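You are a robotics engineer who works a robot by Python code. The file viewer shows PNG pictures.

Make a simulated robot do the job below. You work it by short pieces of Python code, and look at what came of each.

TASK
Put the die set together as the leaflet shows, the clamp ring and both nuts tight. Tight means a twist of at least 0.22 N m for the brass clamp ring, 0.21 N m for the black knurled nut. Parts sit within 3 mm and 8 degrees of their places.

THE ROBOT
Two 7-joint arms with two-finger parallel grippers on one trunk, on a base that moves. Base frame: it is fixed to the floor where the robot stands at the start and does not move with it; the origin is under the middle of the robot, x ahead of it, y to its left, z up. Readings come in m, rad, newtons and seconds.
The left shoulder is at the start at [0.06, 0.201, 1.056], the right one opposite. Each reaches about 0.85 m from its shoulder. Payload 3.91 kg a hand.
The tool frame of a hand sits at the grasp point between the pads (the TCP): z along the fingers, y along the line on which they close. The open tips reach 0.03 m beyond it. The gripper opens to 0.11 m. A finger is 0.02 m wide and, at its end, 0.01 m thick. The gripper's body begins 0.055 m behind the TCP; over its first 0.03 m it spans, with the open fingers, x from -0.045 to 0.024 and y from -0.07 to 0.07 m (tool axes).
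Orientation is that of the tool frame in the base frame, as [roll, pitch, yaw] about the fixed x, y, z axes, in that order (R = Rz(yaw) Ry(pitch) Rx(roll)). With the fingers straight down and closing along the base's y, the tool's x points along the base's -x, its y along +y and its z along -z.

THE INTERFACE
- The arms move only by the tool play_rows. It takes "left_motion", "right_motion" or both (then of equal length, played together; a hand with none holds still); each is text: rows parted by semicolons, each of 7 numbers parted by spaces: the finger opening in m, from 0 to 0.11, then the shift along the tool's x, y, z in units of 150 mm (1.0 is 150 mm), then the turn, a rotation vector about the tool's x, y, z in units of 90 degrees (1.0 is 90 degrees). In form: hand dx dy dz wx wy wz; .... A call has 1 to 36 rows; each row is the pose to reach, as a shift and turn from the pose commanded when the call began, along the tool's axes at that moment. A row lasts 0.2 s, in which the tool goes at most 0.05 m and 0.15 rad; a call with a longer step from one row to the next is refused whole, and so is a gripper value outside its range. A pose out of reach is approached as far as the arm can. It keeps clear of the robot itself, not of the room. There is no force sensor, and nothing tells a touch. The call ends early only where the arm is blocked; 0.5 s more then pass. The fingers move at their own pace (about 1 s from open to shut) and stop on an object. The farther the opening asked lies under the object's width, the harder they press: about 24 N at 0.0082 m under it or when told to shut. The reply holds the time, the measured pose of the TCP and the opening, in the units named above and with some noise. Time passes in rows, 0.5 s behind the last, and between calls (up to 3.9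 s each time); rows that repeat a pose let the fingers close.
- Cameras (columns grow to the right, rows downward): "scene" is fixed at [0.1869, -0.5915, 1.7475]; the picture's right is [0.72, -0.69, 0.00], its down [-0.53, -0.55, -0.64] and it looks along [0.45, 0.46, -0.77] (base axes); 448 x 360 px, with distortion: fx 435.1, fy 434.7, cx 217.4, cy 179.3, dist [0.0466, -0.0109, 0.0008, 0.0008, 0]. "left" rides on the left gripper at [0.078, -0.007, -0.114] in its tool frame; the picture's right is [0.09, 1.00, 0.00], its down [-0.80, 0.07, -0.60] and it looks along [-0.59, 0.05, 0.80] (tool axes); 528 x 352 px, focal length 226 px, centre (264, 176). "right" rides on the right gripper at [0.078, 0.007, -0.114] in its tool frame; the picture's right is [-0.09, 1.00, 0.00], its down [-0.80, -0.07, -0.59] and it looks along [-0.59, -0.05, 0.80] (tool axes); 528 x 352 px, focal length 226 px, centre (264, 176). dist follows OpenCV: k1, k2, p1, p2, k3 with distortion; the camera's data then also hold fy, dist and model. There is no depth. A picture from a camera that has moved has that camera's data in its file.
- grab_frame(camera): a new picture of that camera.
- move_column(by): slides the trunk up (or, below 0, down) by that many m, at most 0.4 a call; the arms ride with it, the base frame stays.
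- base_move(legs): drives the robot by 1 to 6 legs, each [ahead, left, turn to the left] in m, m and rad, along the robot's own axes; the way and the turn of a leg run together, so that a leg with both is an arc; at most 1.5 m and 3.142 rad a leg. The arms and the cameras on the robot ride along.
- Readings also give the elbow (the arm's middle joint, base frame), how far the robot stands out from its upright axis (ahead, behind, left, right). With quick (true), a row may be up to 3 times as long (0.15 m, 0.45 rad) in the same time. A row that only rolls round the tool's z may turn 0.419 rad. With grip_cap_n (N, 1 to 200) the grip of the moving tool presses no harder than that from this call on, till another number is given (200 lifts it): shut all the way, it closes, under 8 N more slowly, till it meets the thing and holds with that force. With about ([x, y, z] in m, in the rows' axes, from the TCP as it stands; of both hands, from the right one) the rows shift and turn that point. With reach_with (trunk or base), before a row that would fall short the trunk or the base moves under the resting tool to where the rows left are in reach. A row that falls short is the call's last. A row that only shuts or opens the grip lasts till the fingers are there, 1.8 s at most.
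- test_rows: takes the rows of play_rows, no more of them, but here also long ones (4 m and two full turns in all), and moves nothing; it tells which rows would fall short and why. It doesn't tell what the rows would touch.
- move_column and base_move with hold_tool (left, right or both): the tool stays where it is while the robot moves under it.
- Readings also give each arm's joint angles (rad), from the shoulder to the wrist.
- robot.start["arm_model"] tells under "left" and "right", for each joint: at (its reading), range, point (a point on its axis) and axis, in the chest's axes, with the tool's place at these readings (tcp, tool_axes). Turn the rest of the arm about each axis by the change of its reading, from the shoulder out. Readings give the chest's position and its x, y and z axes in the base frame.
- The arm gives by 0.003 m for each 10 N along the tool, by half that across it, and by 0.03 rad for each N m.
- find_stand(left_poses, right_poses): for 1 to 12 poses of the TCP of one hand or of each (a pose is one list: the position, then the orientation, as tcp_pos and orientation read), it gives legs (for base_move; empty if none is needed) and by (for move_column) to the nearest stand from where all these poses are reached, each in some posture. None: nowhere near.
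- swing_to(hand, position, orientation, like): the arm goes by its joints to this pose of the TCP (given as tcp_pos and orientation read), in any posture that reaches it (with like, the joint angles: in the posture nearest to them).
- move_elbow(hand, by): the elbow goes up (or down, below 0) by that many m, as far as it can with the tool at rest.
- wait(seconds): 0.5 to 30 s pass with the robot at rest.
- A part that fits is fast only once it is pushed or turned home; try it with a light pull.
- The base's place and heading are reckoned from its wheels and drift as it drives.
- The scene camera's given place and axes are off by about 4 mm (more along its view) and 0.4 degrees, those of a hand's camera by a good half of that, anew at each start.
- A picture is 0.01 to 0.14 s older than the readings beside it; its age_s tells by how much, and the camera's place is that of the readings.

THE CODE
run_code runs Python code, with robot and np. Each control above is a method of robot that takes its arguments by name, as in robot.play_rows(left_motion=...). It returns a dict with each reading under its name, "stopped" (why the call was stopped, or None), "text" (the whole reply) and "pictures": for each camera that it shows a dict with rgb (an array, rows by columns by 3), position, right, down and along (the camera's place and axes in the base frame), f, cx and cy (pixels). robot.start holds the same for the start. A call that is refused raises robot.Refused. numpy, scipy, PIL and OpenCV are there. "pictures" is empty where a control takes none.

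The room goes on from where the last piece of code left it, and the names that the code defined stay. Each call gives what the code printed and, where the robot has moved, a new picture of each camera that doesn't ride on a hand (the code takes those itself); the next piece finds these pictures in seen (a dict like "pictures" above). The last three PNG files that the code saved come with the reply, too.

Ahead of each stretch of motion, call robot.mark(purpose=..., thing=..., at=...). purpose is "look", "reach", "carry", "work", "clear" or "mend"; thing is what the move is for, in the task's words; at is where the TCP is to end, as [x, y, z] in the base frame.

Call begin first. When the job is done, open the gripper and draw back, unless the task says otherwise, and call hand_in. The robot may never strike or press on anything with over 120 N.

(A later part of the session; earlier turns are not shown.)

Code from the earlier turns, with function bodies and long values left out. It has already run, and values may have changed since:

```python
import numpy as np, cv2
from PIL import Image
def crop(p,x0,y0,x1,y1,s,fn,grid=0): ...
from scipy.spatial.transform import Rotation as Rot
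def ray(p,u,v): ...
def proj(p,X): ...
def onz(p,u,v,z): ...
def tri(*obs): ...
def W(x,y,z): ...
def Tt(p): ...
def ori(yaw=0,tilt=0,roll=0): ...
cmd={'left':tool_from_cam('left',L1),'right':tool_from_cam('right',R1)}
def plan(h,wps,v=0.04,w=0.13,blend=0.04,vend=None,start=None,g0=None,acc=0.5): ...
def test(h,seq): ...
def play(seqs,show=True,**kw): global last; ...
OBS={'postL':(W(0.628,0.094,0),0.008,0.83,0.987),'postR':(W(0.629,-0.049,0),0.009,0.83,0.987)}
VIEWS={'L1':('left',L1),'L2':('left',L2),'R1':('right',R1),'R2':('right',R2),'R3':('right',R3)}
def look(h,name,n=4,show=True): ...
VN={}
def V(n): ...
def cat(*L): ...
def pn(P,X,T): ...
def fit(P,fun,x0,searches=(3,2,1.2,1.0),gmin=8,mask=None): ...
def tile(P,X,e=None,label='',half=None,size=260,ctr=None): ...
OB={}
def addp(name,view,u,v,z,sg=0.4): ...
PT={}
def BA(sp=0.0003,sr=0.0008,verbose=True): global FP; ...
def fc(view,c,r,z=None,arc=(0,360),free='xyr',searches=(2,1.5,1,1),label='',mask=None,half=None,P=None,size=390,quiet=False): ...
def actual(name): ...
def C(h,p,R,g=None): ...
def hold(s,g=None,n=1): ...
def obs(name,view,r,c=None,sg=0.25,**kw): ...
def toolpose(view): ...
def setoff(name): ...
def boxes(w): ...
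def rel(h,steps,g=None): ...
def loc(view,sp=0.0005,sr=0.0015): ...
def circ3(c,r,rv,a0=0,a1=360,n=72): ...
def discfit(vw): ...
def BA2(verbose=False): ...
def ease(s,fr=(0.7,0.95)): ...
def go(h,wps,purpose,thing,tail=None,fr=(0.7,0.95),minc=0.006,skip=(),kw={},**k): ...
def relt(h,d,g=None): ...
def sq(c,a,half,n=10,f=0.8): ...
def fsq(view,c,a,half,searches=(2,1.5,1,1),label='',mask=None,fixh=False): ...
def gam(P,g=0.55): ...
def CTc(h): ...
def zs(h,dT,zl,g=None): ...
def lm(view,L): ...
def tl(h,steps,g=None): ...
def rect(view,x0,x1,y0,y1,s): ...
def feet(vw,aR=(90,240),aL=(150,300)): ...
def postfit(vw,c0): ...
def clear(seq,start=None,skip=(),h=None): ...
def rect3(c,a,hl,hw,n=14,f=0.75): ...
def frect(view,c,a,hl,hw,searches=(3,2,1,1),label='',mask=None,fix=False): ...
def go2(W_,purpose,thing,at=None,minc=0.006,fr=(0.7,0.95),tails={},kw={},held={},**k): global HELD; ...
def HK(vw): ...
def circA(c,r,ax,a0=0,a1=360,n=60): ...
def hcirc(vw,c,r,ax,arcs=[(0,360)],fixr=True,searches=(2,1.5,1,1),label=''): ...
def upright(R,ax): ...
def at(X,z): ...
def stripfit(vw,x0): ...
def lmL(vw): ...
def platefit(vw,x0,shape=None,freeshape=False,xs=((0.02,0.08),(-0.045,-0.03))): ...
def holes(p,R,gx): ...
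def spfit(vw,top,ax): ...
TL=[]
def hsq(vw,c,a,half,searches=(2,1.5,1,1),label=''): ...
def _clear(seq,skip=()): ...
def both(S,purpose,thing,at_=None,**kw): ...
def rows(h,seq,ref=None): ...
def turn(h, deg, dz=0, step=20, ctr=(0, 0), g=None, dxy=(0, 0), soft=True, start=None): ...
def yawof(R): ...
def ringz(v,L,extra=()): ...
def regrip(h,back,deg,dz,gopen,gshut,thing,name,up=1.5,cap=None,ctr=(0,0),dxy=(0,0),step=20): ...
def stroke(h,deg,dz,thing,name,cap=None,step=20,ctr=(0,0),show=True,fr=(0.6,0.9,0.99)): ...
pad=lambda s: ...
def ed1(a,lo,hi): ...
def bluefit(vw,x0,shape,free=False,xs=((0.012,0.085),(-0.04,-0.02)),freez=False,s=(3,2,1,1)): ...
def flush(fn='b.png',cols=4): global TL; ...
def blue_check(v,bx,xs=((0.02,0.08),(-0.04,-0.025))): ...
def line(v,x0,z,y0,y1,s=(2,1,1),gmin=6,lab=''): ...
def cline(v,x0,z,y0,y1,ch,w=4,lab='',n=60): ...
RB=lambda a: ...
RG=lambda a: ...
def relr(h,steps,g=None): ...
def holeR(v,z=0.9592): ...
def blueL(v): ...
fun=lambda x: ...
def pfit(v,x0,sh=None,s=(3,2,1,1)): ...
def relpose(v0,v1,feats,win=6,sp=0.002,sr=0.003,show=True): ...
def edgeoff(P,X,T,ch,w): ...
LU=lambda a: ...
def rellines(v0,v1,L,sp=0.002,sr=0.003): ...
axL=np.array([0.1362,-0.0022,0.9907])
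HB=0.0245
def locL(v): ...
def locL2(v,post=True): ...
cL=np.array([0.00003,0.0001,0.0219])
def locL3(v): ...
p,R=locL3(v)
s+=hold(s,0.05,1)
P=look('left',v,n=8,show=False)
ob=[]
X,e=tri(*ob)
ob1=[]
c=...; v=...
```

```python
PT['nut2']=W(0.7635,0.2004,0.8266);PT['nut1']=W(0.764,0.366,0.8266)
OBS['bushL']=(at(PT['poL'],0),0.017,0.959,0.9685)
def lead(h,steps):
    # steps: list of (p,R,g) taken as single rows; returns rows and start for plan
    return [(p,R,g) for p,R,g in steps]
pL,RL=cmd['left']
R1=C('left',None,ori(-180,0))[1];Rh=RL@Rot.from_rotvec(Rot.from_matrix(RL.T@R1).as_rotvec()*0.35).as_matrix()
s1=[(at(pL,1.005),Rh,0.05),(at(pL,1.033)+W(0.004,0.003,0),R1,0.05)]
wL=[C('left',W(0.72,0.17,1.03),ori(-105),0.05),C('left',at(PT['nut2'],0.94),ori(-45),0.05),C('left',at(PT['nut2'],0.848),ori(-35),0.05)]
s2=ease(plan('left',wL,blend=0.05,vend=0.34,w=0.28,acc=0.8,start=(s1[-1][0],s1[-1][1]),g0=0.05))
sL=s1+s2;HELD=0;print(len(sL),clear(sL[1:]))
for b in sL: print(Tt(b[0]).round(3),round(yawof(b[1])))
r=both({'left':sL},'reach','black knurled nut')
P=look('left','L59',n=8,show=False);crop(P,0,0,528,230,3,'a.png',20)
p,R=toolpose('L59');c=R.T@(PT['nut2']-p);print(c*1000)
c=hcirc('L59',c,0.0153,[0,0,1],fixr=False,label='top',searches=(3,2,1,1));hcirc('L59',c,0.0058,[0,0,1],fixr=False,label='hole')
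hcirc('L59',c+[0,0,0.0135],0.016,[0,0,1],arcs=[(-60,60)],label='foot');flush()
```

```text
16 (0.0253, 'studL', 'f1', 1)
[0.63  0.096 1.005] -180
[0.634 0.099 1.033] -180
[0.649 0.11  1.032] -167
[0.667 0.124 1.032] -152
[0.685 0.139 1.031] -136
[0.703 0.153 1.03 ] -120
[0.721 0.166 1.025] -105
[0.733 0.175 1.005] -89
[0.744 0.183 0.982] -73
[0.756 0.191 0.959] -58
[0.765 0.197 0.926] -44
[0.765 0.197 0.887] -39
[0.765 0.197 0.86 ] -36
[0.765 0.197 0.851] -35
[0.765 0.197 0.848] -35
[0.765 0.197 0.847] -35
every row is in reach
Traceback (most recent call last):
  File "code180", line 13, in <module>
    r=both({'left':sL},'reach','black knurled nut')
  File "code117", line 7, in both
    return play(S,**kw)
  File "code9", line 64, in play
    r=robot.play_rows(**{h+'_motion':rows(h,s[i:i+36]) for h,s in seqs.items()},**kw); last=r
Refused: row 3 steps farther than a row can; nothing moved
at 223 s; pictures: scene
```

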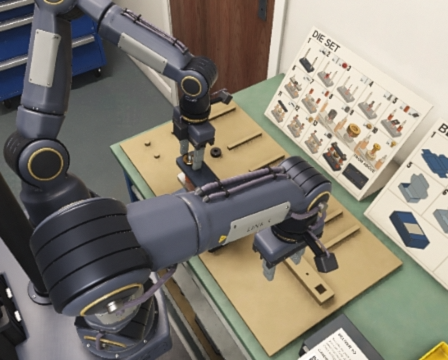

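```python
wL=[(at(pL,1.03),C('left',None,ori(-165,4))[1],0.05),C('left',W(0.72,0.17,1.025),ori(-110),0.05),C('left',at(PT['nut2'],0.94),ori(-62),0.05),C('left',at(PT['nut2'],0.848),ori(-40),0.05)]
sL=ease(plan('left',wL,blend=0.04,vend=0.34,w=0.147));HELD=0;print(len(sL),clear(sL[1:]))
for b in sL: print(Tt(b[0]).round(3),round(yawof(b[1])))
assert clear(sL[1:])[0]>0.006
r=both({'left':sL},'reach','black knurled nut')
P=look('left','L59',n=8,show=False);crop(P,0,0,528,230,3,'a.png',20)
p,R=toolpose('L59');c=R.T@(PT['nut2']-p);print(c*1000)
c=hcirc('L59',c,0.0153,[0,0,1],fixr=False,label='top',searches=(3,2,1,1));hcirc('L59',c,0.0058,[0,0,1],fixr=False,label='hole')
hcirc('L59',c+[0,0,0.0135],0.016,[0,0,1],arcs=[(-60,60)],label='foot');flush()
```

```text
21 (0.0169, 'studL', 'f2', 0)
[0.63  0.096 1.   ] -176
[0.63  0.096 1.021] -168
[0.638 0.102 1.03 ] -160
[0.651 0.112 1.029] -152
[0.664 0.122 1.028] -144
[0.678 0.133 1.027] -136
[0.691 0.143 1.026] -128
[0.704 0.154 1.025] -120
[0.717 0.164 1.024] -112
[0.727 0.171 1.014] -104
[0.734 0.176 1.   ] -96
[0.741 0.181 0.986] -88
[0.748 0.186 0.972] -80
[0.756 0.191 0.957] -72
[0.763 0.196 0.943] -64
[0.765 0.197 0.915] -56
[0.765 0.197 0.881] -48
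[0.765 0.197 0.859] -43
[0.765 0.197 0.851] -41
[0.765 0.197 0.848] -40
[0.765 0.197 0.847] -40
every row is in reach
left t=227.9 T [0.7649 0.1999 0.8487] err mm [-0.1263  2.4839  1.5   ] rot [ 0.0001 -0.0011 -0.0015] grip 0.0504 q [0.031, 0.82, 0.084, 1.618, -0.59, 0.803, -0.241] col [-0.5, 0.09]
L59 tcpT [0.7641 0.2001 0.8495] err mm [-0.9137  2.6899  2.3401] rot [-0.0023  0.0001 -0.001 ]
[ 0.6876 -0.1617 22.9388]
top L59 [-0.1029  0.5206 22.9388] d 31.03 med 0.17
hole L59 [-0.1834  0.6301 22.9388] d 11.90 med 0.19
foot L59 [-0.5034  0.5747 36.4388] d 32.00 med 0.10
at 228 s; pictures: scene, a.png, b.png
```

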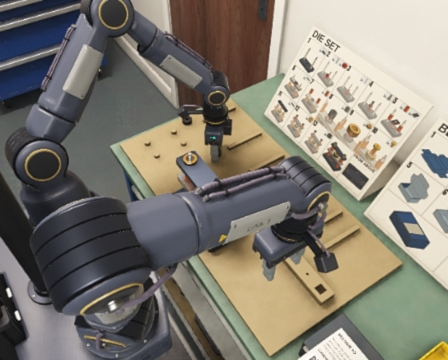

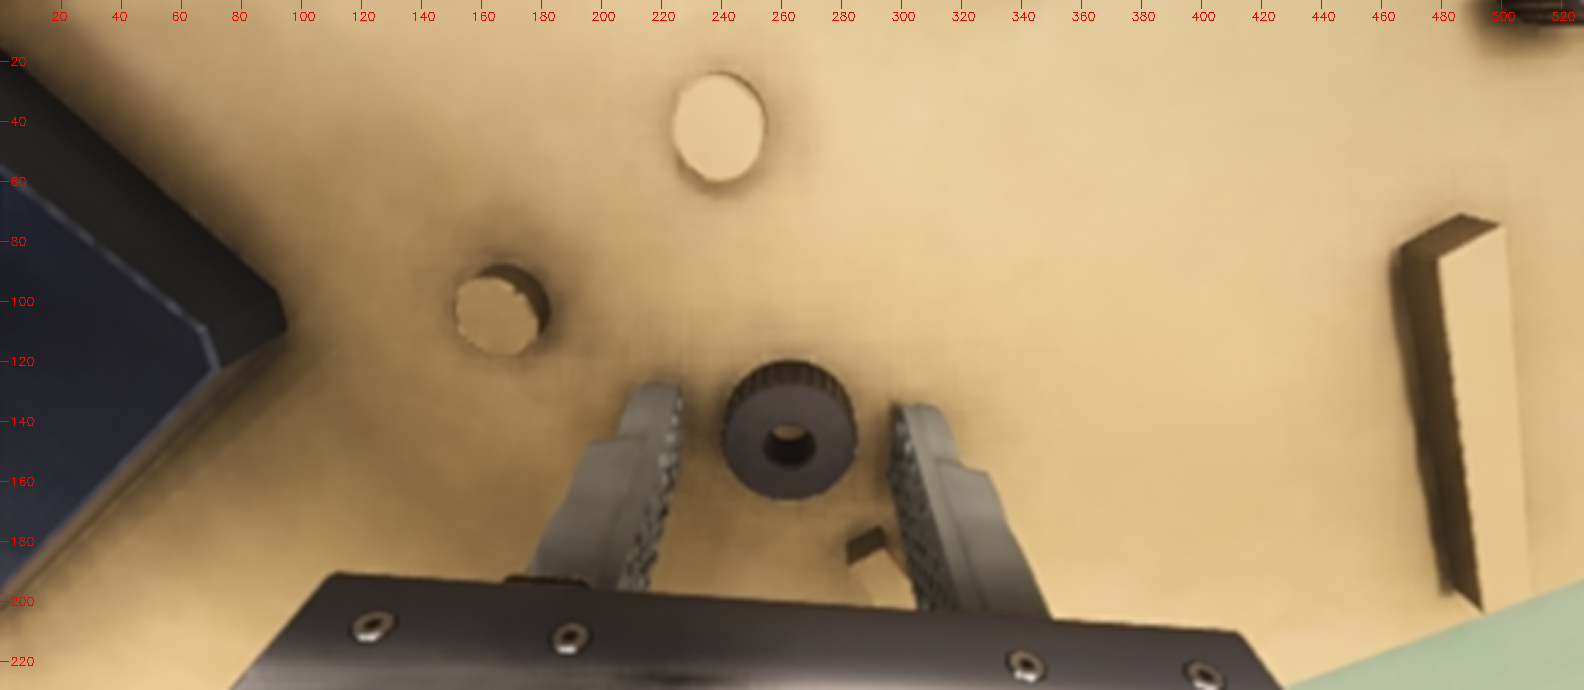

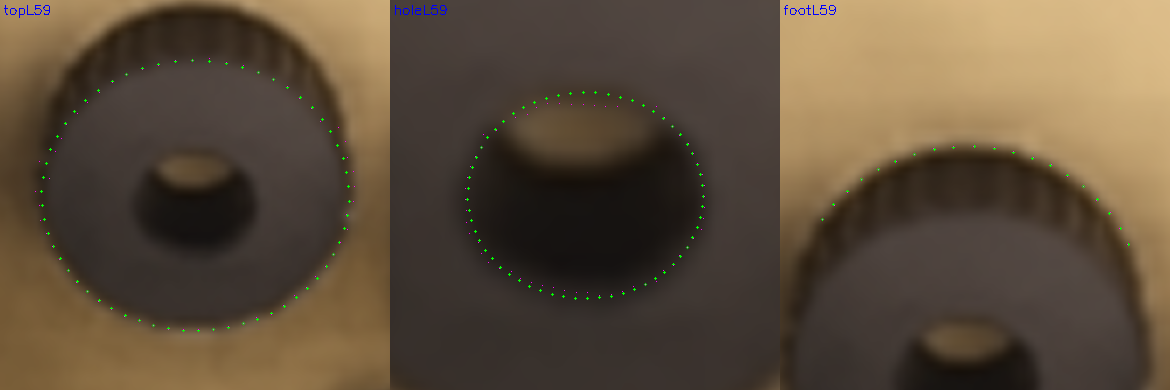

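```python
e=relt('left',(0.15,0.55,3.5))
sL=[relt('left',(0.1,0.3,2.0),0.046),(e[0],e[1],0.041),(e[0],e[1],0.038),(e[0],e[1],0.02)]
robot.mark(purpose='reach',thing='black knurled nut',at=e[0].tolist())
r=play({'left':sL},grip_cap_n=200)
P=look('left','L60',n=8,show=False)
c=hcirc('L60',np.array([0,0,0.019]),0.0155,[0,0,1],fixr=False,arcs=[(-60,60),(120,240)],label='top');hcirc('L60',c,0.0059,[0,0,1],fixr=False,label='hole')
hcirc('L60',c+[0,0,0.0135],0.016,[0,0,1],arcs=[(-60,60)],label='foot');flush()
pL=cmd['left'][0]
wL=[(at(pL,0.90),C('left',None,ori(-30))[1],None),C('left',W(0.725,0.15,1.05),ori(25)),C('left',at(PT['poR'],1.055),ori(108)),C('left',at(PT['poR'],1.0215),ori(115))]
sL=ease(plan('left',wL,blend=0.04,vend=0.25,w=0.147));HELD=0.032;print(len(sL),clear(sL[1:]));test('left',sL)
for b in sL: print(Tt(b[0]).round(3),round(yawof(b[1])))
```

```text
left t=229.2 T [0.764  0.2024 0.8437] err mm [-1.2478  4.4392 -0.0015] rot [-0.0001  0.0017 -0.0015] grip 0.0303 q [0.035, 0.827, 0.082, 1.616, -0.592, 0.798, -0.241] col [-0.5, 0.09]
L60 tcpT [0.7653 0.2011 0.8435] err mm [ 0.0746  3.1584 -0.1793] rot [-0.0016  0.0029 -0.001 ]
top L60 [-0.2445  0.0834 19.    ] d 30.89 med 0.14
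hole L60 [-0.0753  0.4566 19.    ] d 11.84 med 0.25
foot L60 [-0.7265  0.2484 32.5   ] d 32.00 med 0.10
23 (0.0118, 'studR', 'f1', 21)
every row is in reach
[0.765 0.198 0.863] -36
[0.764 0.196 0.901] -29
[0.759 0.189 0.925] -21
[0.753 0.182 0.947] -12
[0.747 0.174 0.97 ] -4
[0.741 0.167 0.992] 4
[0.736 0.159 1.014] 12
[0.73  0.151 1.037] 20
[0.722 0.138 1.049] 29
[0.712 0.119 1.05 ] 37
[0.702 0.1   1.05 ] 45
[0.692 0.08  1.051] 53
[0.682 0.061 1.051] 62
[0.672 0.042 1.052] 70
[0.662 0.022 1.052] 78
[0.652 0.003 1.053] 86
[ 0.642 -0.016  1.053] 95
[ 0.632 -0.036  1.054] 103
[ 0.627 -0.046  1.047] 109
[ 0.626 -0.048  1.03 ] 113
[ 0.626 -0.048  1.024] 114
[ 0.626 -0.048  1.021] 115
[ 0.626 -0.048  1.021] 115
at 229 s; pictures: scene, b.png
```

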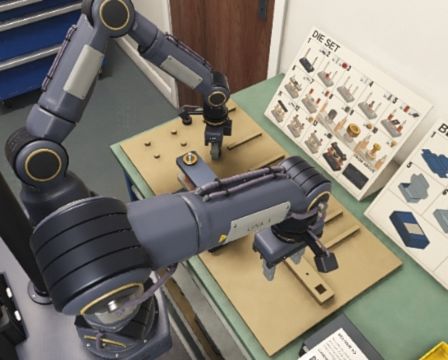

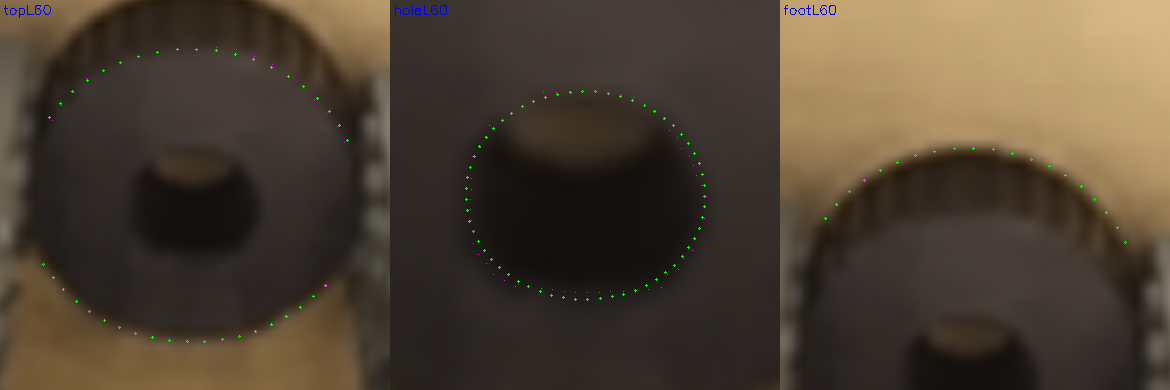

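```python
r=both({'left':sL},'carry','black knurled nut')
print(r["left joints allow a turn about the tool's z of"])
P=look('left','L61',n=8,show=False);crop(P,0,0,528,230,3,'a.png',20);crop(P,230,100,295,180,12,'b.png',5)
```

```text
every row is in reach
left t=234.9 T [ 0.623  -0.0434  1.0215] err mm [-2.851   4.6843  0.8   ] rot [0.0009 0.0005 0.0045] grip 0.0303 q [-0.955, 0.628, -0.253, 1.667, -0.126, 1.103, 2.808] col [-0.5, 0.09]
[6.283, -1.047]
L61 tcpT [ 0.6231 -0.0445  1.0218] err mm [-2.7657  3.626   1.0701] rot [0.0006 0.0019 0.0032]
at 235 s; pictures: scene, a.png, b.png
```

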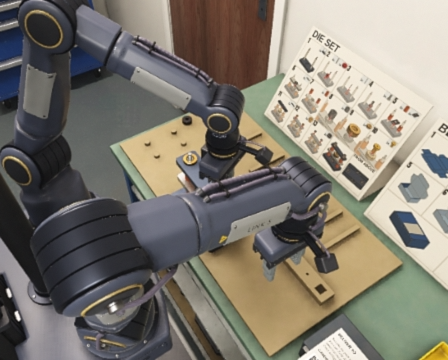

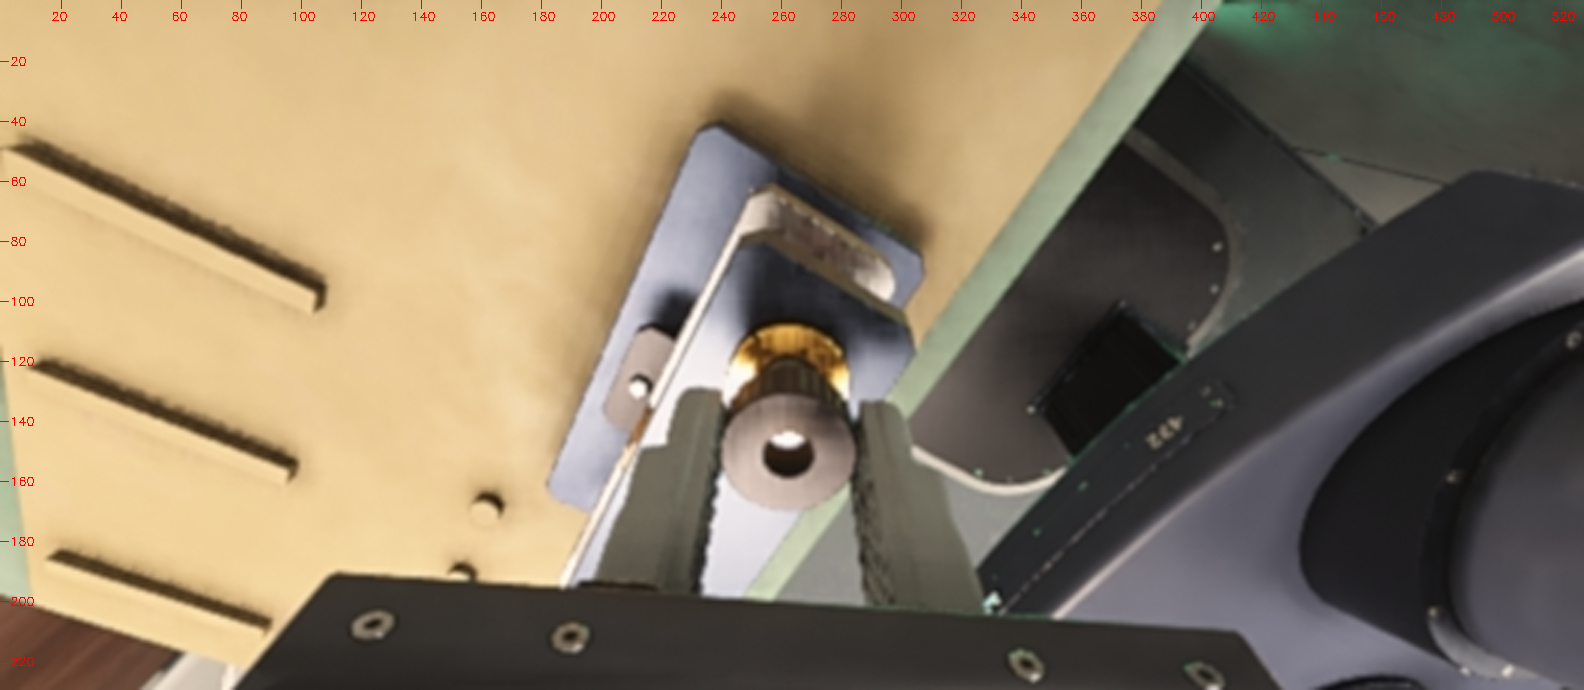

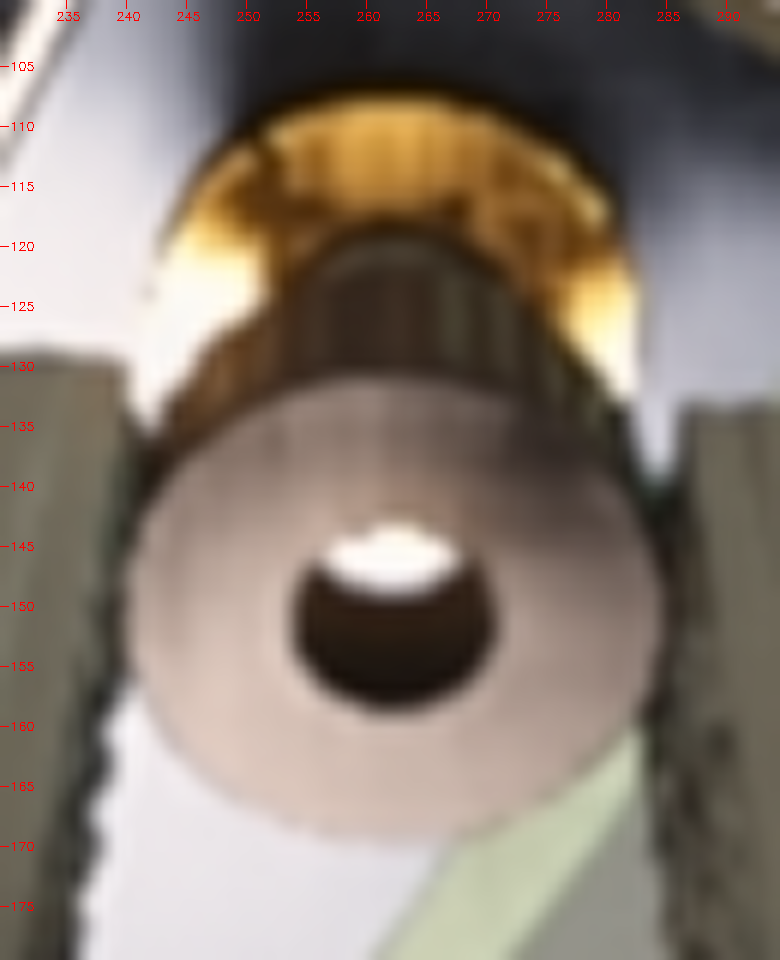

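```python
PT['bR']=W(0.6245,-0.0447,0.9672);PT['bL']=W(0.6248,0.0990,0.9672)
def locN(v,b,dow='pF2',half=80):
    for k in [k for k in OB if k[1]==v]: OB.pop(k)
    VN.pop(v,None);yw=yawof(VIEWS[v][1]['cmd'][1])+180
    obs(b,v,0.0168,arc=(yw-half,yw+half),free='xy',searches=(3,2,1,1),quiet=True,sg=0.2)
    if dow: obs(dow,v,0.0035,searches=(3,2,1,1),quiet=True,sg=0.3)
    loc(v,0.0008,0.0015);p,R=toolpose(v);P=VIEWS[v][1]
    print(v,'vis tcp',Tt(p),'err',Tt(p-P['cmd'][0])*1000,'rot',Tt(Rot.from_matrix(R@P['cmd'][1].T).as_rotvec())*1000);return p,R
v='L61';p,R=locN(v,'bR')
fc(v,PT['bR'],0.0168,arc=(215,375),free='xyr',label='flange')
c=hcirc(v,np.array([0,0,0.0185]),0.0155,[0,0,1],fixr=False,arcs=[(-60,60),(120,240)],label='top');c2=hcirc(v,c,0.0059,[0,0,1],fixr=False,arcs=[(50,310)],label='hole')
print('stud in tool',R.T@(at(PT['poR'],0.9853)-p)*1000, 'stud - nut T',Tt(at(PT['poR'],0.9853)-p-R@(c+[0,0,0.014]))*1000)
flush(cols=5)
```

```text
d mm [-0.9  -0.19  0.  ]
   d mm [-1.85  1.27  0.  ]
loc L61 [ 0.943  -0.0509  0.0745 -0.8868 -0.5628 -0.6833] res [ 0.   0.6 -0.5 -3.6]
L61 vis tcp [ 0.6241 -0.0444  1.0218] err [-1.8266  3.7485  1.1441] rot [-0.1862  1.1478  2.4892]
flange L61 T [ 0.6245 -0.0456  0.9672] d 32.29 med 0.17
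top L61 [-0.5385  0.1582 18.5   ] d 30.94 med 0.13
hole L61 [-0.198   0.2428 18.5   ] d 11.76 med 0.07
stud in tool [ 0.8633  0.0795 36.5429] stud - nut T [ 0.6715 -1.2275 -4.0446]
at 235 s; pictures: b.png
```

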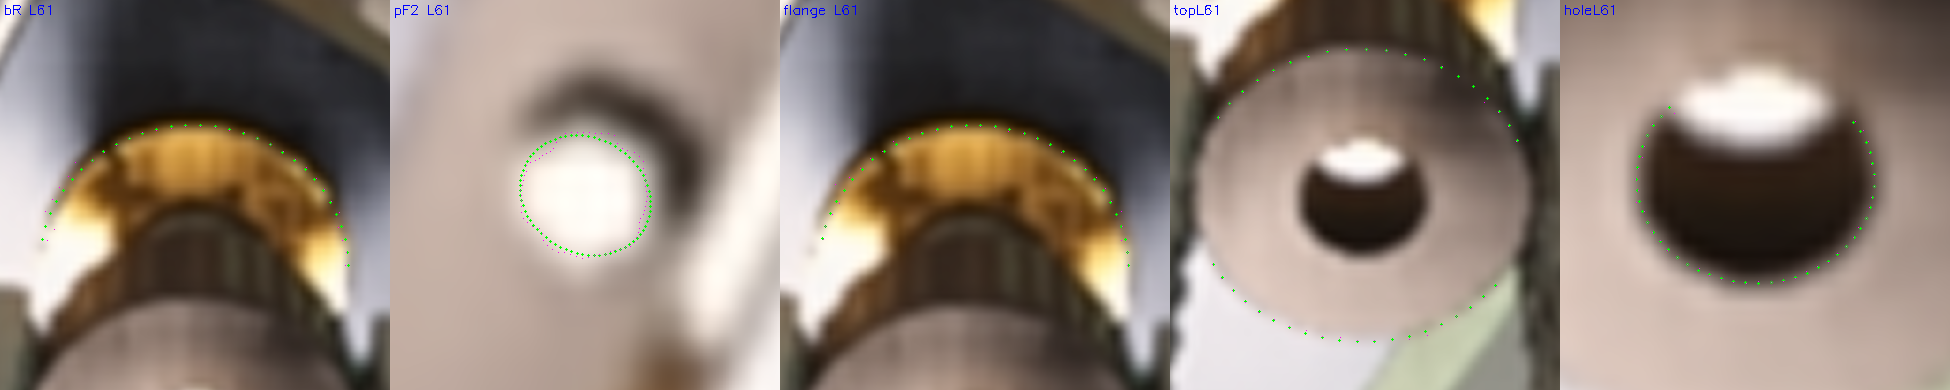

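```python
A=[]
for vv in ['L60','L61']:
    im=np.clip(VIEWS[vv][1]['rgb'],0,255)[104:176,232:292];im=(255*(im/255)**0.55).astype(np.uint8);im=cv2.resize(im,None,fx=13,fy=13,interpolation=cv2.INTER_CUBIC)
    for y in range(1,72,5): cv2.line(im,(0,y*13+6),(12,y*13+6),(255,0,0),1);cv2.putText(im,str(104+y),(14,y*13+10),0,0.4,(255,0,0),1)
    A.append(im)
    g=VIEWS[vv][1]['rgb'][:,260:265].mean((1,2));print(vv,g[116:134].round().astype(int),g[140:162].round().astype(int),g[166:174].round().astype(int))
Image.fromarray(np.hstack(A)).save('a.png')
VN.pop(v,None);p,R=toolpose(v)
c,_=fc(v,PT['bR'],0.0165,arc=(235,355),free='xy',label='flange');print(R.T@(c-p)*1000)
c,_=fc(v,PT['bR'],0.010,arc=(255,335),free='xy',label='bore');print(R.T@(c-p)*1000)
flush()
```

```text
L60 [149 147 144 141 144 134  84  37  34  38  39  40  41  44  48  58  63  64] [60 59 60 56 46 48 51 49 40 24 17 17 18 18 18 17 17 21 30 36 40 41] [42 43 42 57 84 91 91 91]
L61 [105  76  43  36  53  57  47  42  43  44  44  44  45  43  46  75 109 117] [136 140 141 166 218 245 249 246 204 116  44  32  31  27  25  24  22  21  51 122 180 189] [190 193 194 197 210 222 224 222]
flange L61 T [ 0.6236 -0.0453  0.9672] d 33.00 med 0.12
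[ 1.0324  0.0105 54.5679]
bore L61 T [ 0.624  -0.044   0.9672] d 20.00 med 0.14
[ 0.0553 -0.9068 54.5713]
at 235 s; pictures: a.png, b.png
```

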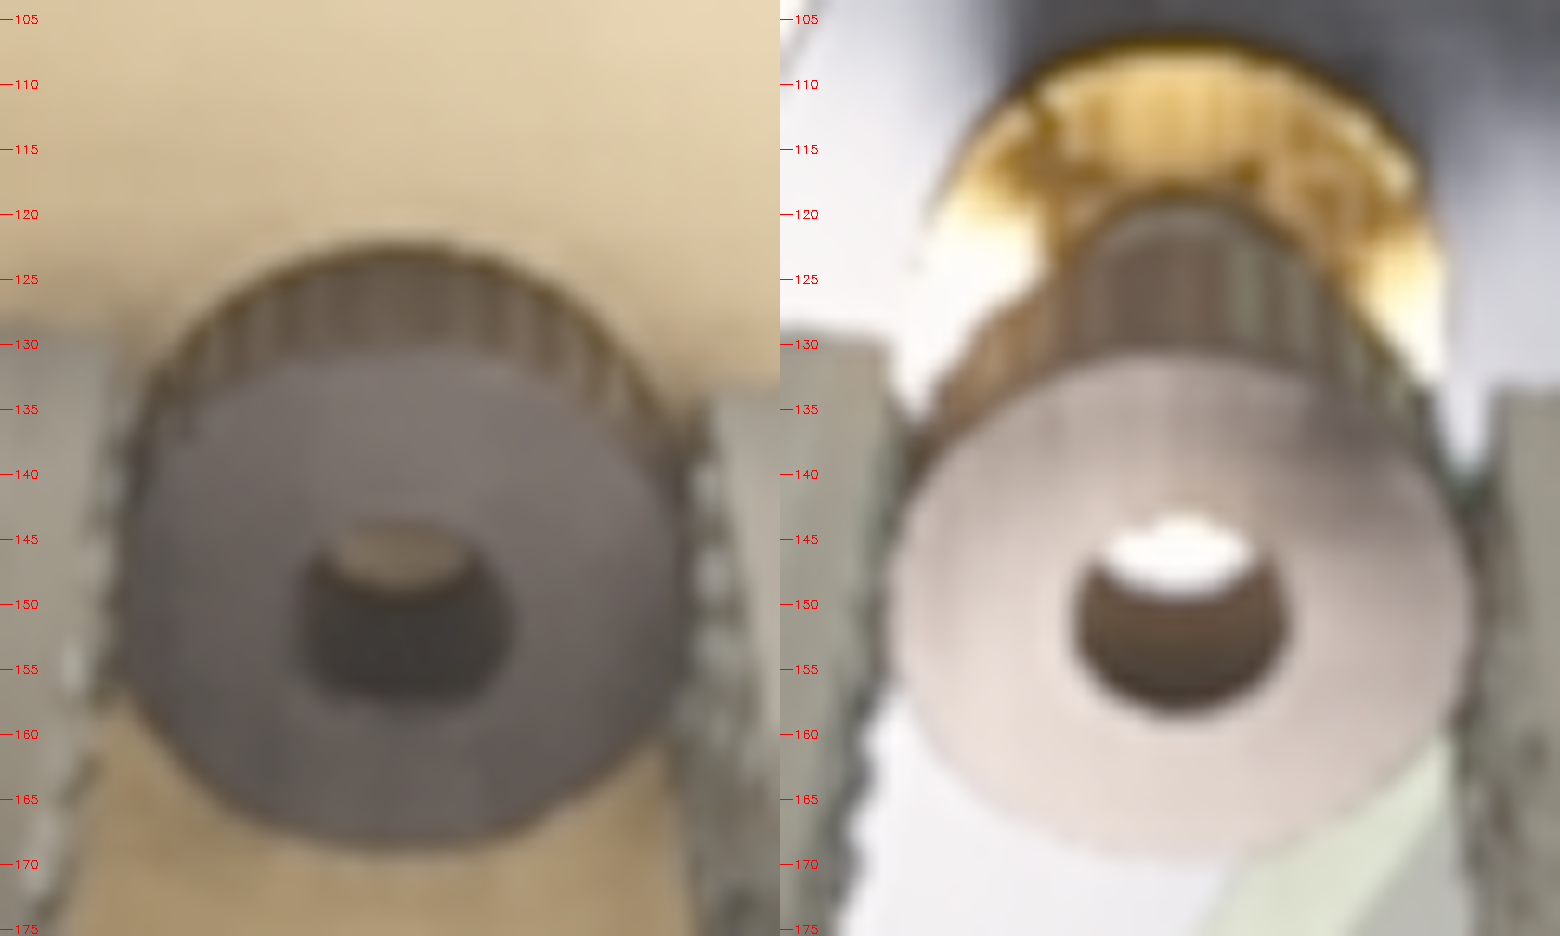

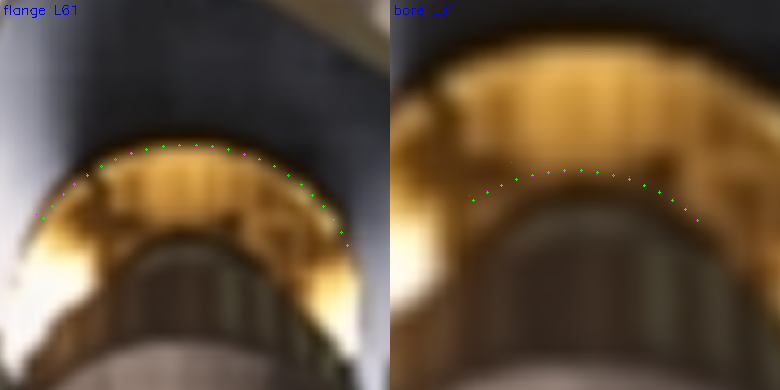

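```python
robot.mark(purpose='carry',thing='black knurled nut',at=at(PT['poR'],1.015).tolist())
r=play({'left':rel('left',[(0.4,-0.7,-1.0),(0.65,-1.1,-3),(0.65,-1.1,-5.5),(0.65,-1.1,-7)])})
v='L62';P=look('left',v,n=8,show=False);crop(P,230,100,295,180,12,'a.png',5)
p,R=locN(v,'bR',half=60)
c=hcirc(v,np.array([0,0,0.0185]),0.0155,[0,0,1],fixr=False,arcs=[(-60,60),(120,240)],label='top');c2=hcirc(v,c,0.0059,[0,0,1],fixr=False,arcs=[(50,310)],label='hole')
print('stud in tool',R.T@(at(PT['poR'],0.9853)-p)*1000)
flush(cols=5)
```

```text
left t=235.9 T [ 0.6257 -0.0454  1.0169] err mm [-0.7949  3.8537  3.2   ] rot [0.0027 0.0014 0.0065] grip 0.0303 q [-0.951, 0.641, -0.253, 1.672, -0.124, 1.086, 2.808] col [-0.5, 0.09]
L62 tcpT [ 0.6245 -0.0457  1.0153] err mm [-2.0434  3.5506  1.61  ] rot [0.0021 0.0028 0.0031]
   d mm [ 0.11 -0.33  0.  ]
   d mm [-0.63  0.28  0.  ]
loc L62 [ 0.049   0.1364  0.3458 -0.6162 -0.4743 -0.6185] res [ 0.2  0.6 -0.7 -1.6]
L62 vis tcp [ 0.6245 -0.0455  1.0157] err [-2.0181  3.6918  1.9555] rot [1.5646 2.243  2.48  ]
top L62 [-0.4629  0.1775 18.5   ] d 30.96 med 0.10
hole L62 [-0.2161  0.238  18.5   ] d 11.67 med 0.08
stud in tool [-0.3242 -0.0152 30.3568]
at 236 s; pictures: scene, a.png, b.png
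```

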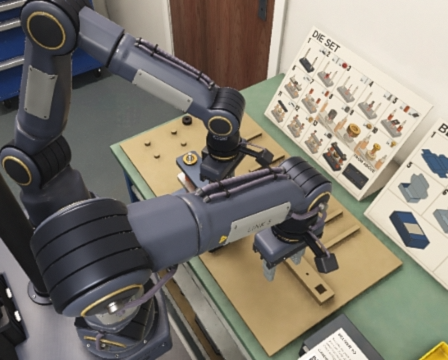

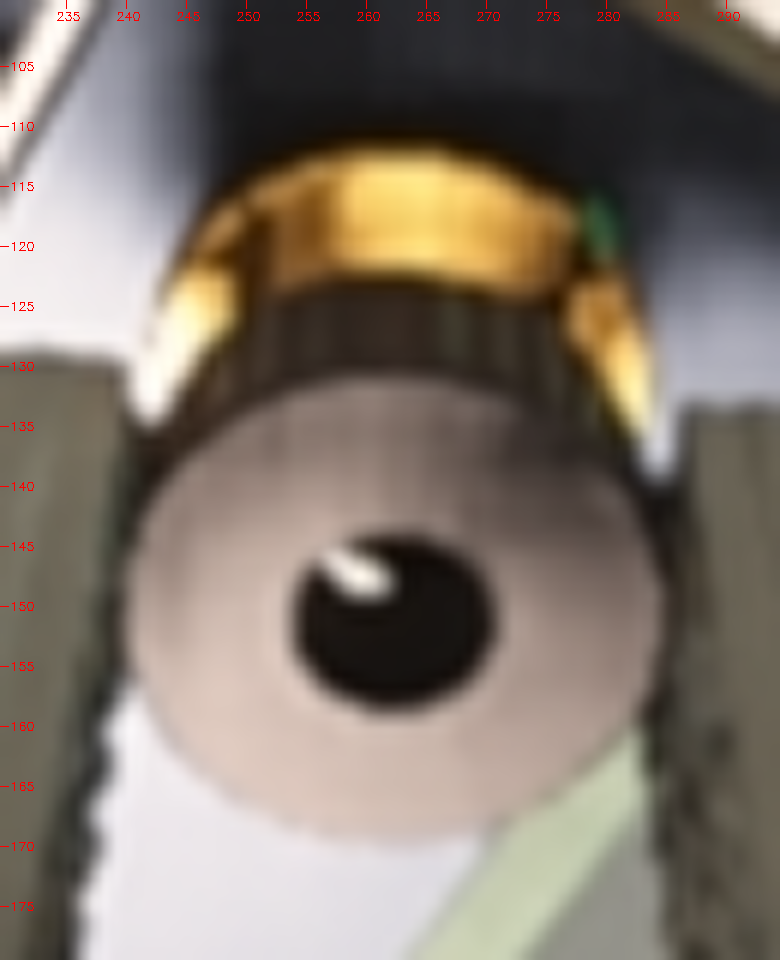

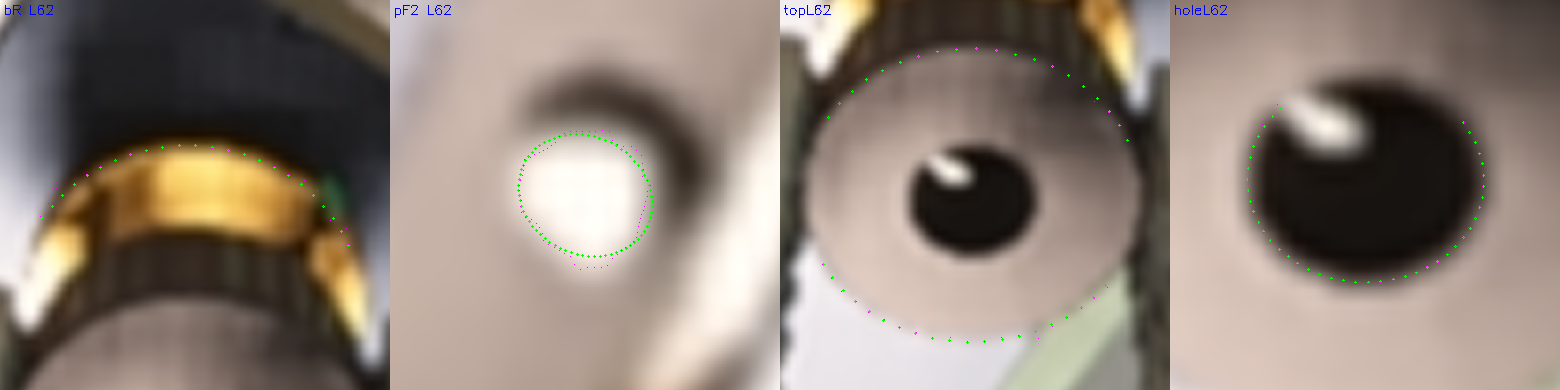

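```python
r=stroke('left',360,2.5,'black knurled nut','L63',step=22,ctr=(-0.15,0.2),fr=(0.7,0.97))
v='L63';P=VIEWS[v][1];crop(P,230,100,295,180,12,'a.png',5)
p,R=locN(v,'bR',half=60)
c=hcirc(v,np.array([0,0,0.0185]),0.0155,[0,0,1],fixr=False,arcs=[(-60,60),(120,240)],label='top');c2=hcirc(v,c,0.0059,[0,0,1],fixr=False,arcs=[(50,310)],label='hole')
print('stud in tool',R.T@(at(PT['poR'],0.9853)-p)*1000)
flush(cols=5)
```

```text
every row is in reach
left t=240.2 T [ 0.6256 -0.0461  1.0116] err mm [-0.9595  3.1101  0.4   ] rot [-0.0004  0.001   0.0075] grip 0.0303 q [-0.08, 0.932, 1.077, 1.681, -0.958, 1.457, -2.826] col [-0.5, 0.09]
yaw 115.05736938790467 [0.349, -6.283]
L63 tcpT [ 0.6236 -0.0468  1.0121] err mm [-2.9202  2.3625  0.9079] rot [-0.0003  0.0018  0.0037]
age 0.124
   d mm [-0.68 -2.13  0.  ]
   d mm [-1.02 -1.16  0.  ]
loc L63 [ 1.0878  1.7366  0.267  -0.6991 -0.0644 -0.358 ] res [-0.4  0.7  0.2 -1.9]
L63 vis tcp [ 0.6244 -0.0449  1.0124] err [-2.1732  4.2688  1.1742] rot [-0.9729  1.6088  3.3717]
top L63 [-0.3074  0.1685 18.5   ] d 30.76 med 0.12
hole L63 [-0.1392  0.1928 18.5   ] d 11.72 med 0.08
stud in tool [ 0.1834  0.0724 27.074 ]
at 240 s; pictures: scene, a.png, b.png
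```

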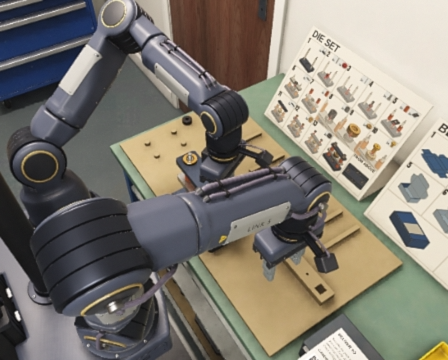

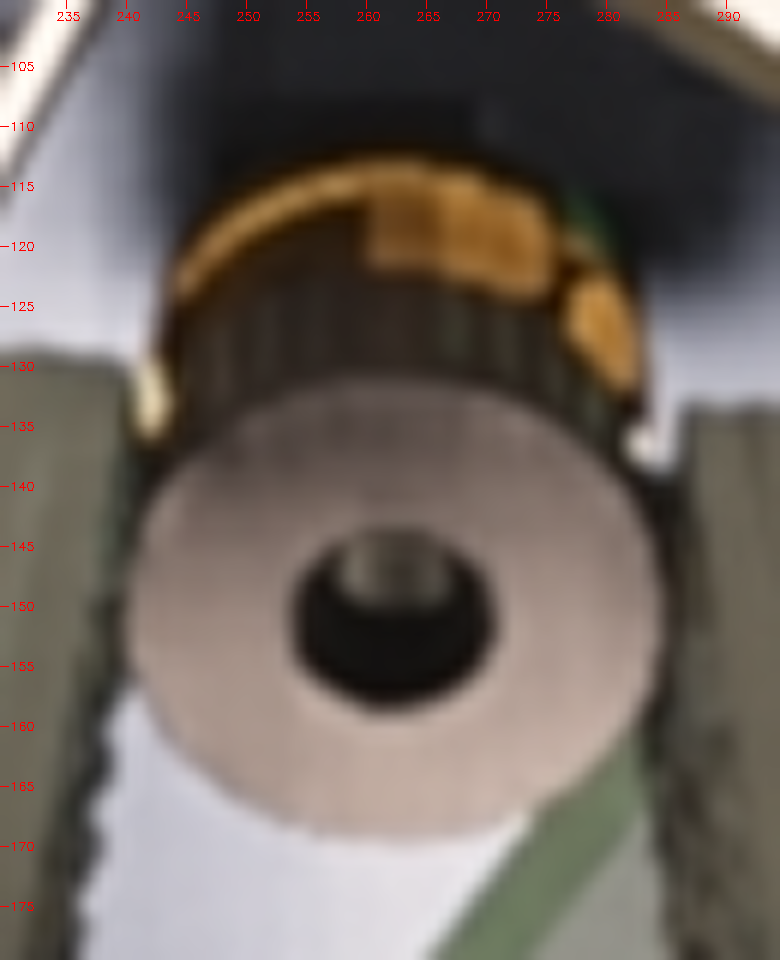

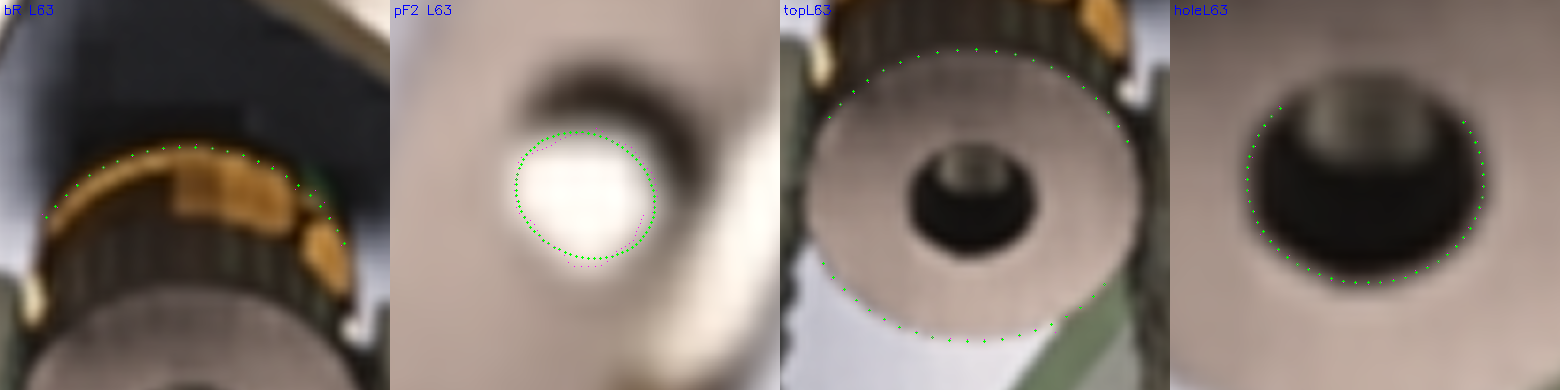

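```python
def rewind(h,back,gopen,up=0.0,dxy=(0,0)):
    p0,R0_=cmd[h]
    s=[(p0+np.array([0,0,up*0.00075]),R0_,gopen)];s+=hold(s)
    return s+turn(h,-back,dz=-up*0.25,step=23.5,g=gopen,start=(s[-1][0],s[-1][1]),dxy=dxy)
s=rewind('left',400,0.042,up=0.2,dxy=(0.1,-0.2));t=test('left',s)
if 'every row' in t['text']:
    robot.mark(purpose='work',thing='black knurled nut',at=s[-1][0].tolist())
    r=play({'left':s});print(yawof(cmd['left'][1]),r["left joints allow a turn about the tool's z of"])
    v='L64';P=look('left',v,n=6,show=False);crop(P,130,30,400,200,5,'a.png',10)
    c=hcirc(v,np.array([0,0,0.0185]),0.0155,[0,0,1],fixr=False,arcs=[(-60,60),(120,240)],label='top',searches=(3,2,1,1));c2=hcirc(v,c,0.0059,[0,0,1],fixr=False,arcs=[(50,310)],label='hole');flush()
```

```text
every row is in reach
left t=245.6 T [ 0.6248 -0.0469  1.0142] err mm [-1.8323  2.5533  2.8   ] rot [-0.001   0.0004  0.0033] grip 0.0424 q [-1.429, 0.895, -1.021, 1.676, 0.475, 1.155, 3.011] col [-0.5, 0.09]
155.05722207195126 [6.283, -0.349]
L64 tcpT [ 0.626  -0.046   1.0123] err mm [-0.6694  3.4302  0.9295] rot [-0.0006  0.0019  0.0004]
top L64 [ 2.4068 -0.6917 18.5   ] d 29.26 med 0.21
hole L64 [ 1.9338 -0.7542 18.5   ] d 10.16 med 0.27
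at 246 s; pictures: scene, a.png, b.png
```

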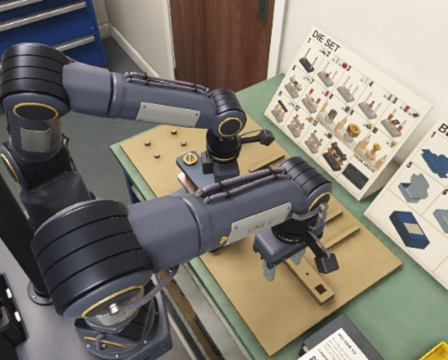

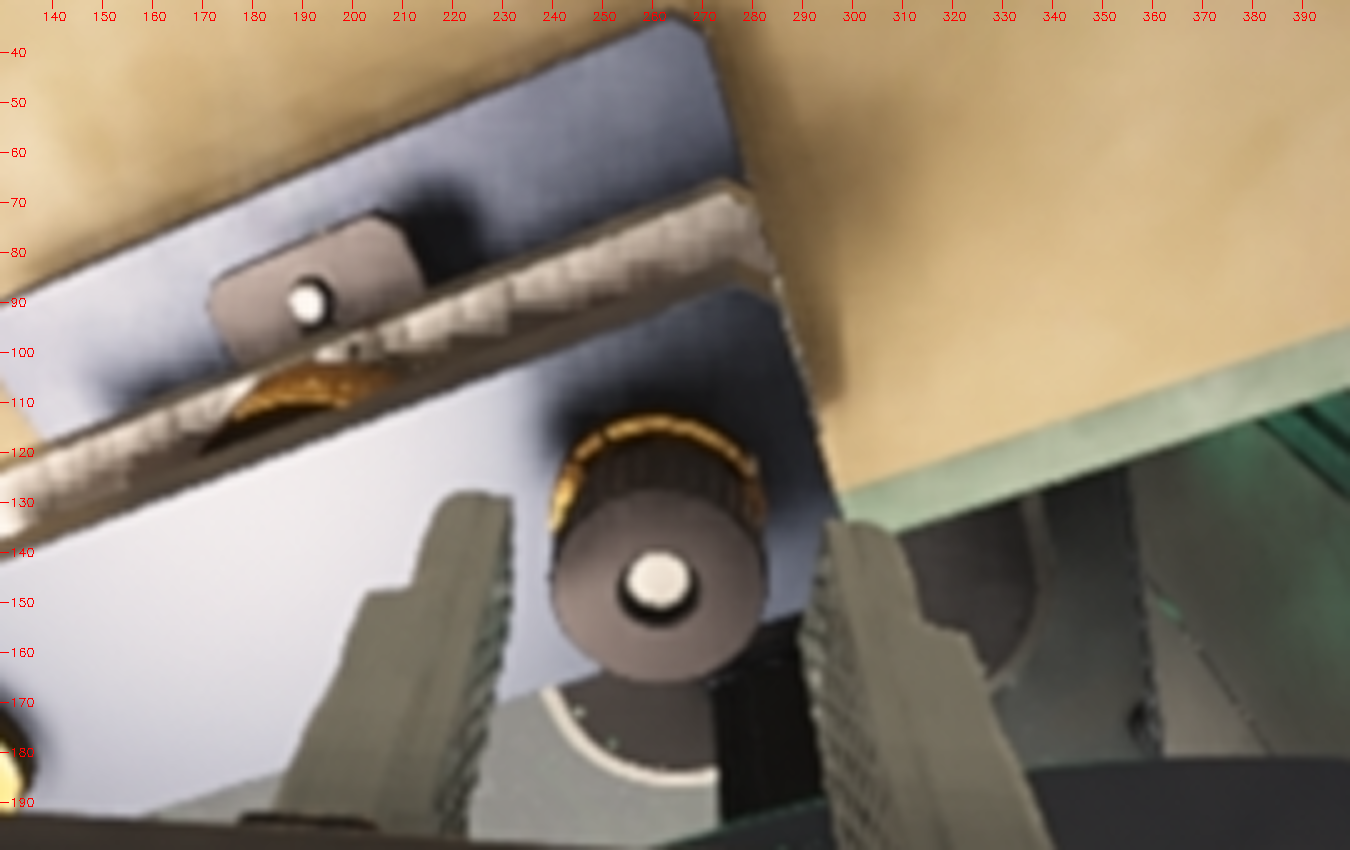

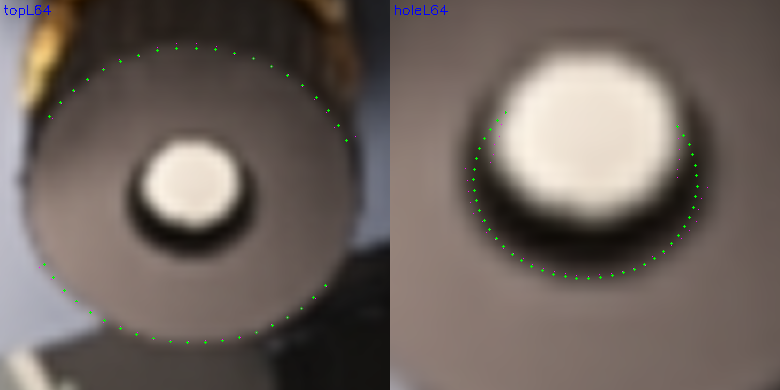

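```python
K=HK(v)
fun=lambda x:cat(*[circA(np.array(x[:3]),0.01545,[0,0,1],*a,n=24) for a in [(-70,70),(110,250)]])
x,m,e=fit(K,fun,[-0.002,-0.0005,0.026],(2,1,1));print('nut',x*1000,m);TL.append(tile(K,fun(x)[0],e,'nut',size=390))
p,R=locN(v,'bR',half=60)
c,_=fc(v,at(PT['poR'],0.9853),0.0041,free='xyr',label='stud');print('stud in tool',R.T@(c-p)*1000)
obs('poR',v,0.0041,free='xyr',quiet=True,sg=0.12);loc(v,0.0008,0.0015);p,R=toolpose(v);print(Tt(p),'stud',R.T@(PT['poR']-p)*1000)
fc(v,at(PT['poR'],0.9866),0.01545,free='z',arc=[(-95,45),(85,225)],label='nut z')
flush(cols=6)
```

```text
nut [-1.568  -0.5375 25.543 ] 0.17389866047581
   d mm [-0.04  0.46  0.  ]
   d mm [0.2  0.97 0.  ]
loc L64 [-0.2448 -0.3446 -0.4577 -0.5888  0.3811 -0.0191] res [-0.3 -0.   0.9 -0.1]
L64 vis tcp [ 0.6258 -0.0464  1.0119] err [-0.8465  3.0442  0.4709] rot [-1.2719  2.1659  0.4074]
stud L64 T [ 0.6259 -0.0458  0.9853] d 8.41 med 0.09
stud in tool [-0.1385 -0.5925 26.5714]
   d mm [ 1.36 -0.57  0.  ]
loc L64 [-0.7542  0.0357  0.7498 -2.069  -0.3694 -0.6643] res [-0.  -6.7  1.3 -2.3 -0.2  2.2]
[ 0.6252 -0.0461  1.0131] stud [-1.2003 -0.541  28.1011]
nut z L64 T [ 0.6244 -0.0451  0.9881] d 30.90 med 0.28
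at 246 s; pictures: none, as the robot has not moved
```

```python
e=relt('left',(-0.7,-0.55,6.0))
s=[relt('left',(-0.3,-0.25,2.5),0.041),relt('left',(-0.6,-0.5,5.2),0.04),(e[0],e[1],0.038),(e[0],e[1],0.02)]
s+=[(e[0]-[0,0,0.0012],e[1],0.02)]
s+=ease(turn('left',200,dz=1.6,step=22,g=0.02,start=(s[-1][0],s[-1][1])),(0.7,0.97))
t=test('left',s)
if 'every row' in t['text']:
    r=play({'left':s});print(yawof(cmd['left'][1]),r["left joints allow a turn about the tool's z of"])
def nutlook(v,post='poR',show=True):
    P=look('left',v,n=6,show=False)
    if show: crop(P,130,30,400,200,5,'a.png',10)
    c=hcirc(v,np.array([0,0,0.019]),0.0155,[0,0,1],fixr=False,arcs=[(-60,60),(120,240)],label='top',searches=(3,2,1,1))
    zr=0.9853;p,R=toolpose(v);z=(R.T@(at(PT[post],zr)-p))[2]
    cs=hcirc(v,np.array([0,0,z]),0.0041,[0,0,1],fixr=False,label='stud',searches=(3,2,1,1))
    K=HK(v);o,d=ray(K,*proj(K,cs)[0]);X=o+d*(c[0]-o[0])/d[0];print('stud top below nut top by %.2f mm'%((X[2]-c[2])*1000));flush()
nutlook('L65')
```

```text
every row is in reach
left t=250.0 T [ 0.6246 -0.046   1.0056] err mm [-1.6088  2.6317  2.9992] rot [ 0.0012  0.003  -0.0012] grip 0.0303 q [-0.946, 0.653, -0.255, 1.689, -0.122, 1.056, 0.009] col [-0.5, 0.09]
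-44.94270429688123 [3.665, -3.84]
L65 tcpT [ 0.6238 -0.0451  1.0058] err mm [-2.4244  3.5537  3.1745] rot [ 0.0004  0.0054 -0.0021]
top L65 [-0.616   0.1774 19.    ] d 30.93 med 0.12
stud L65 [-0.4178  0.1788 20.4731] d 8.12 med 0.12
stud top below nut top by 1.82 mm
at 250 s; pictures: scene, a.png, b.png
```

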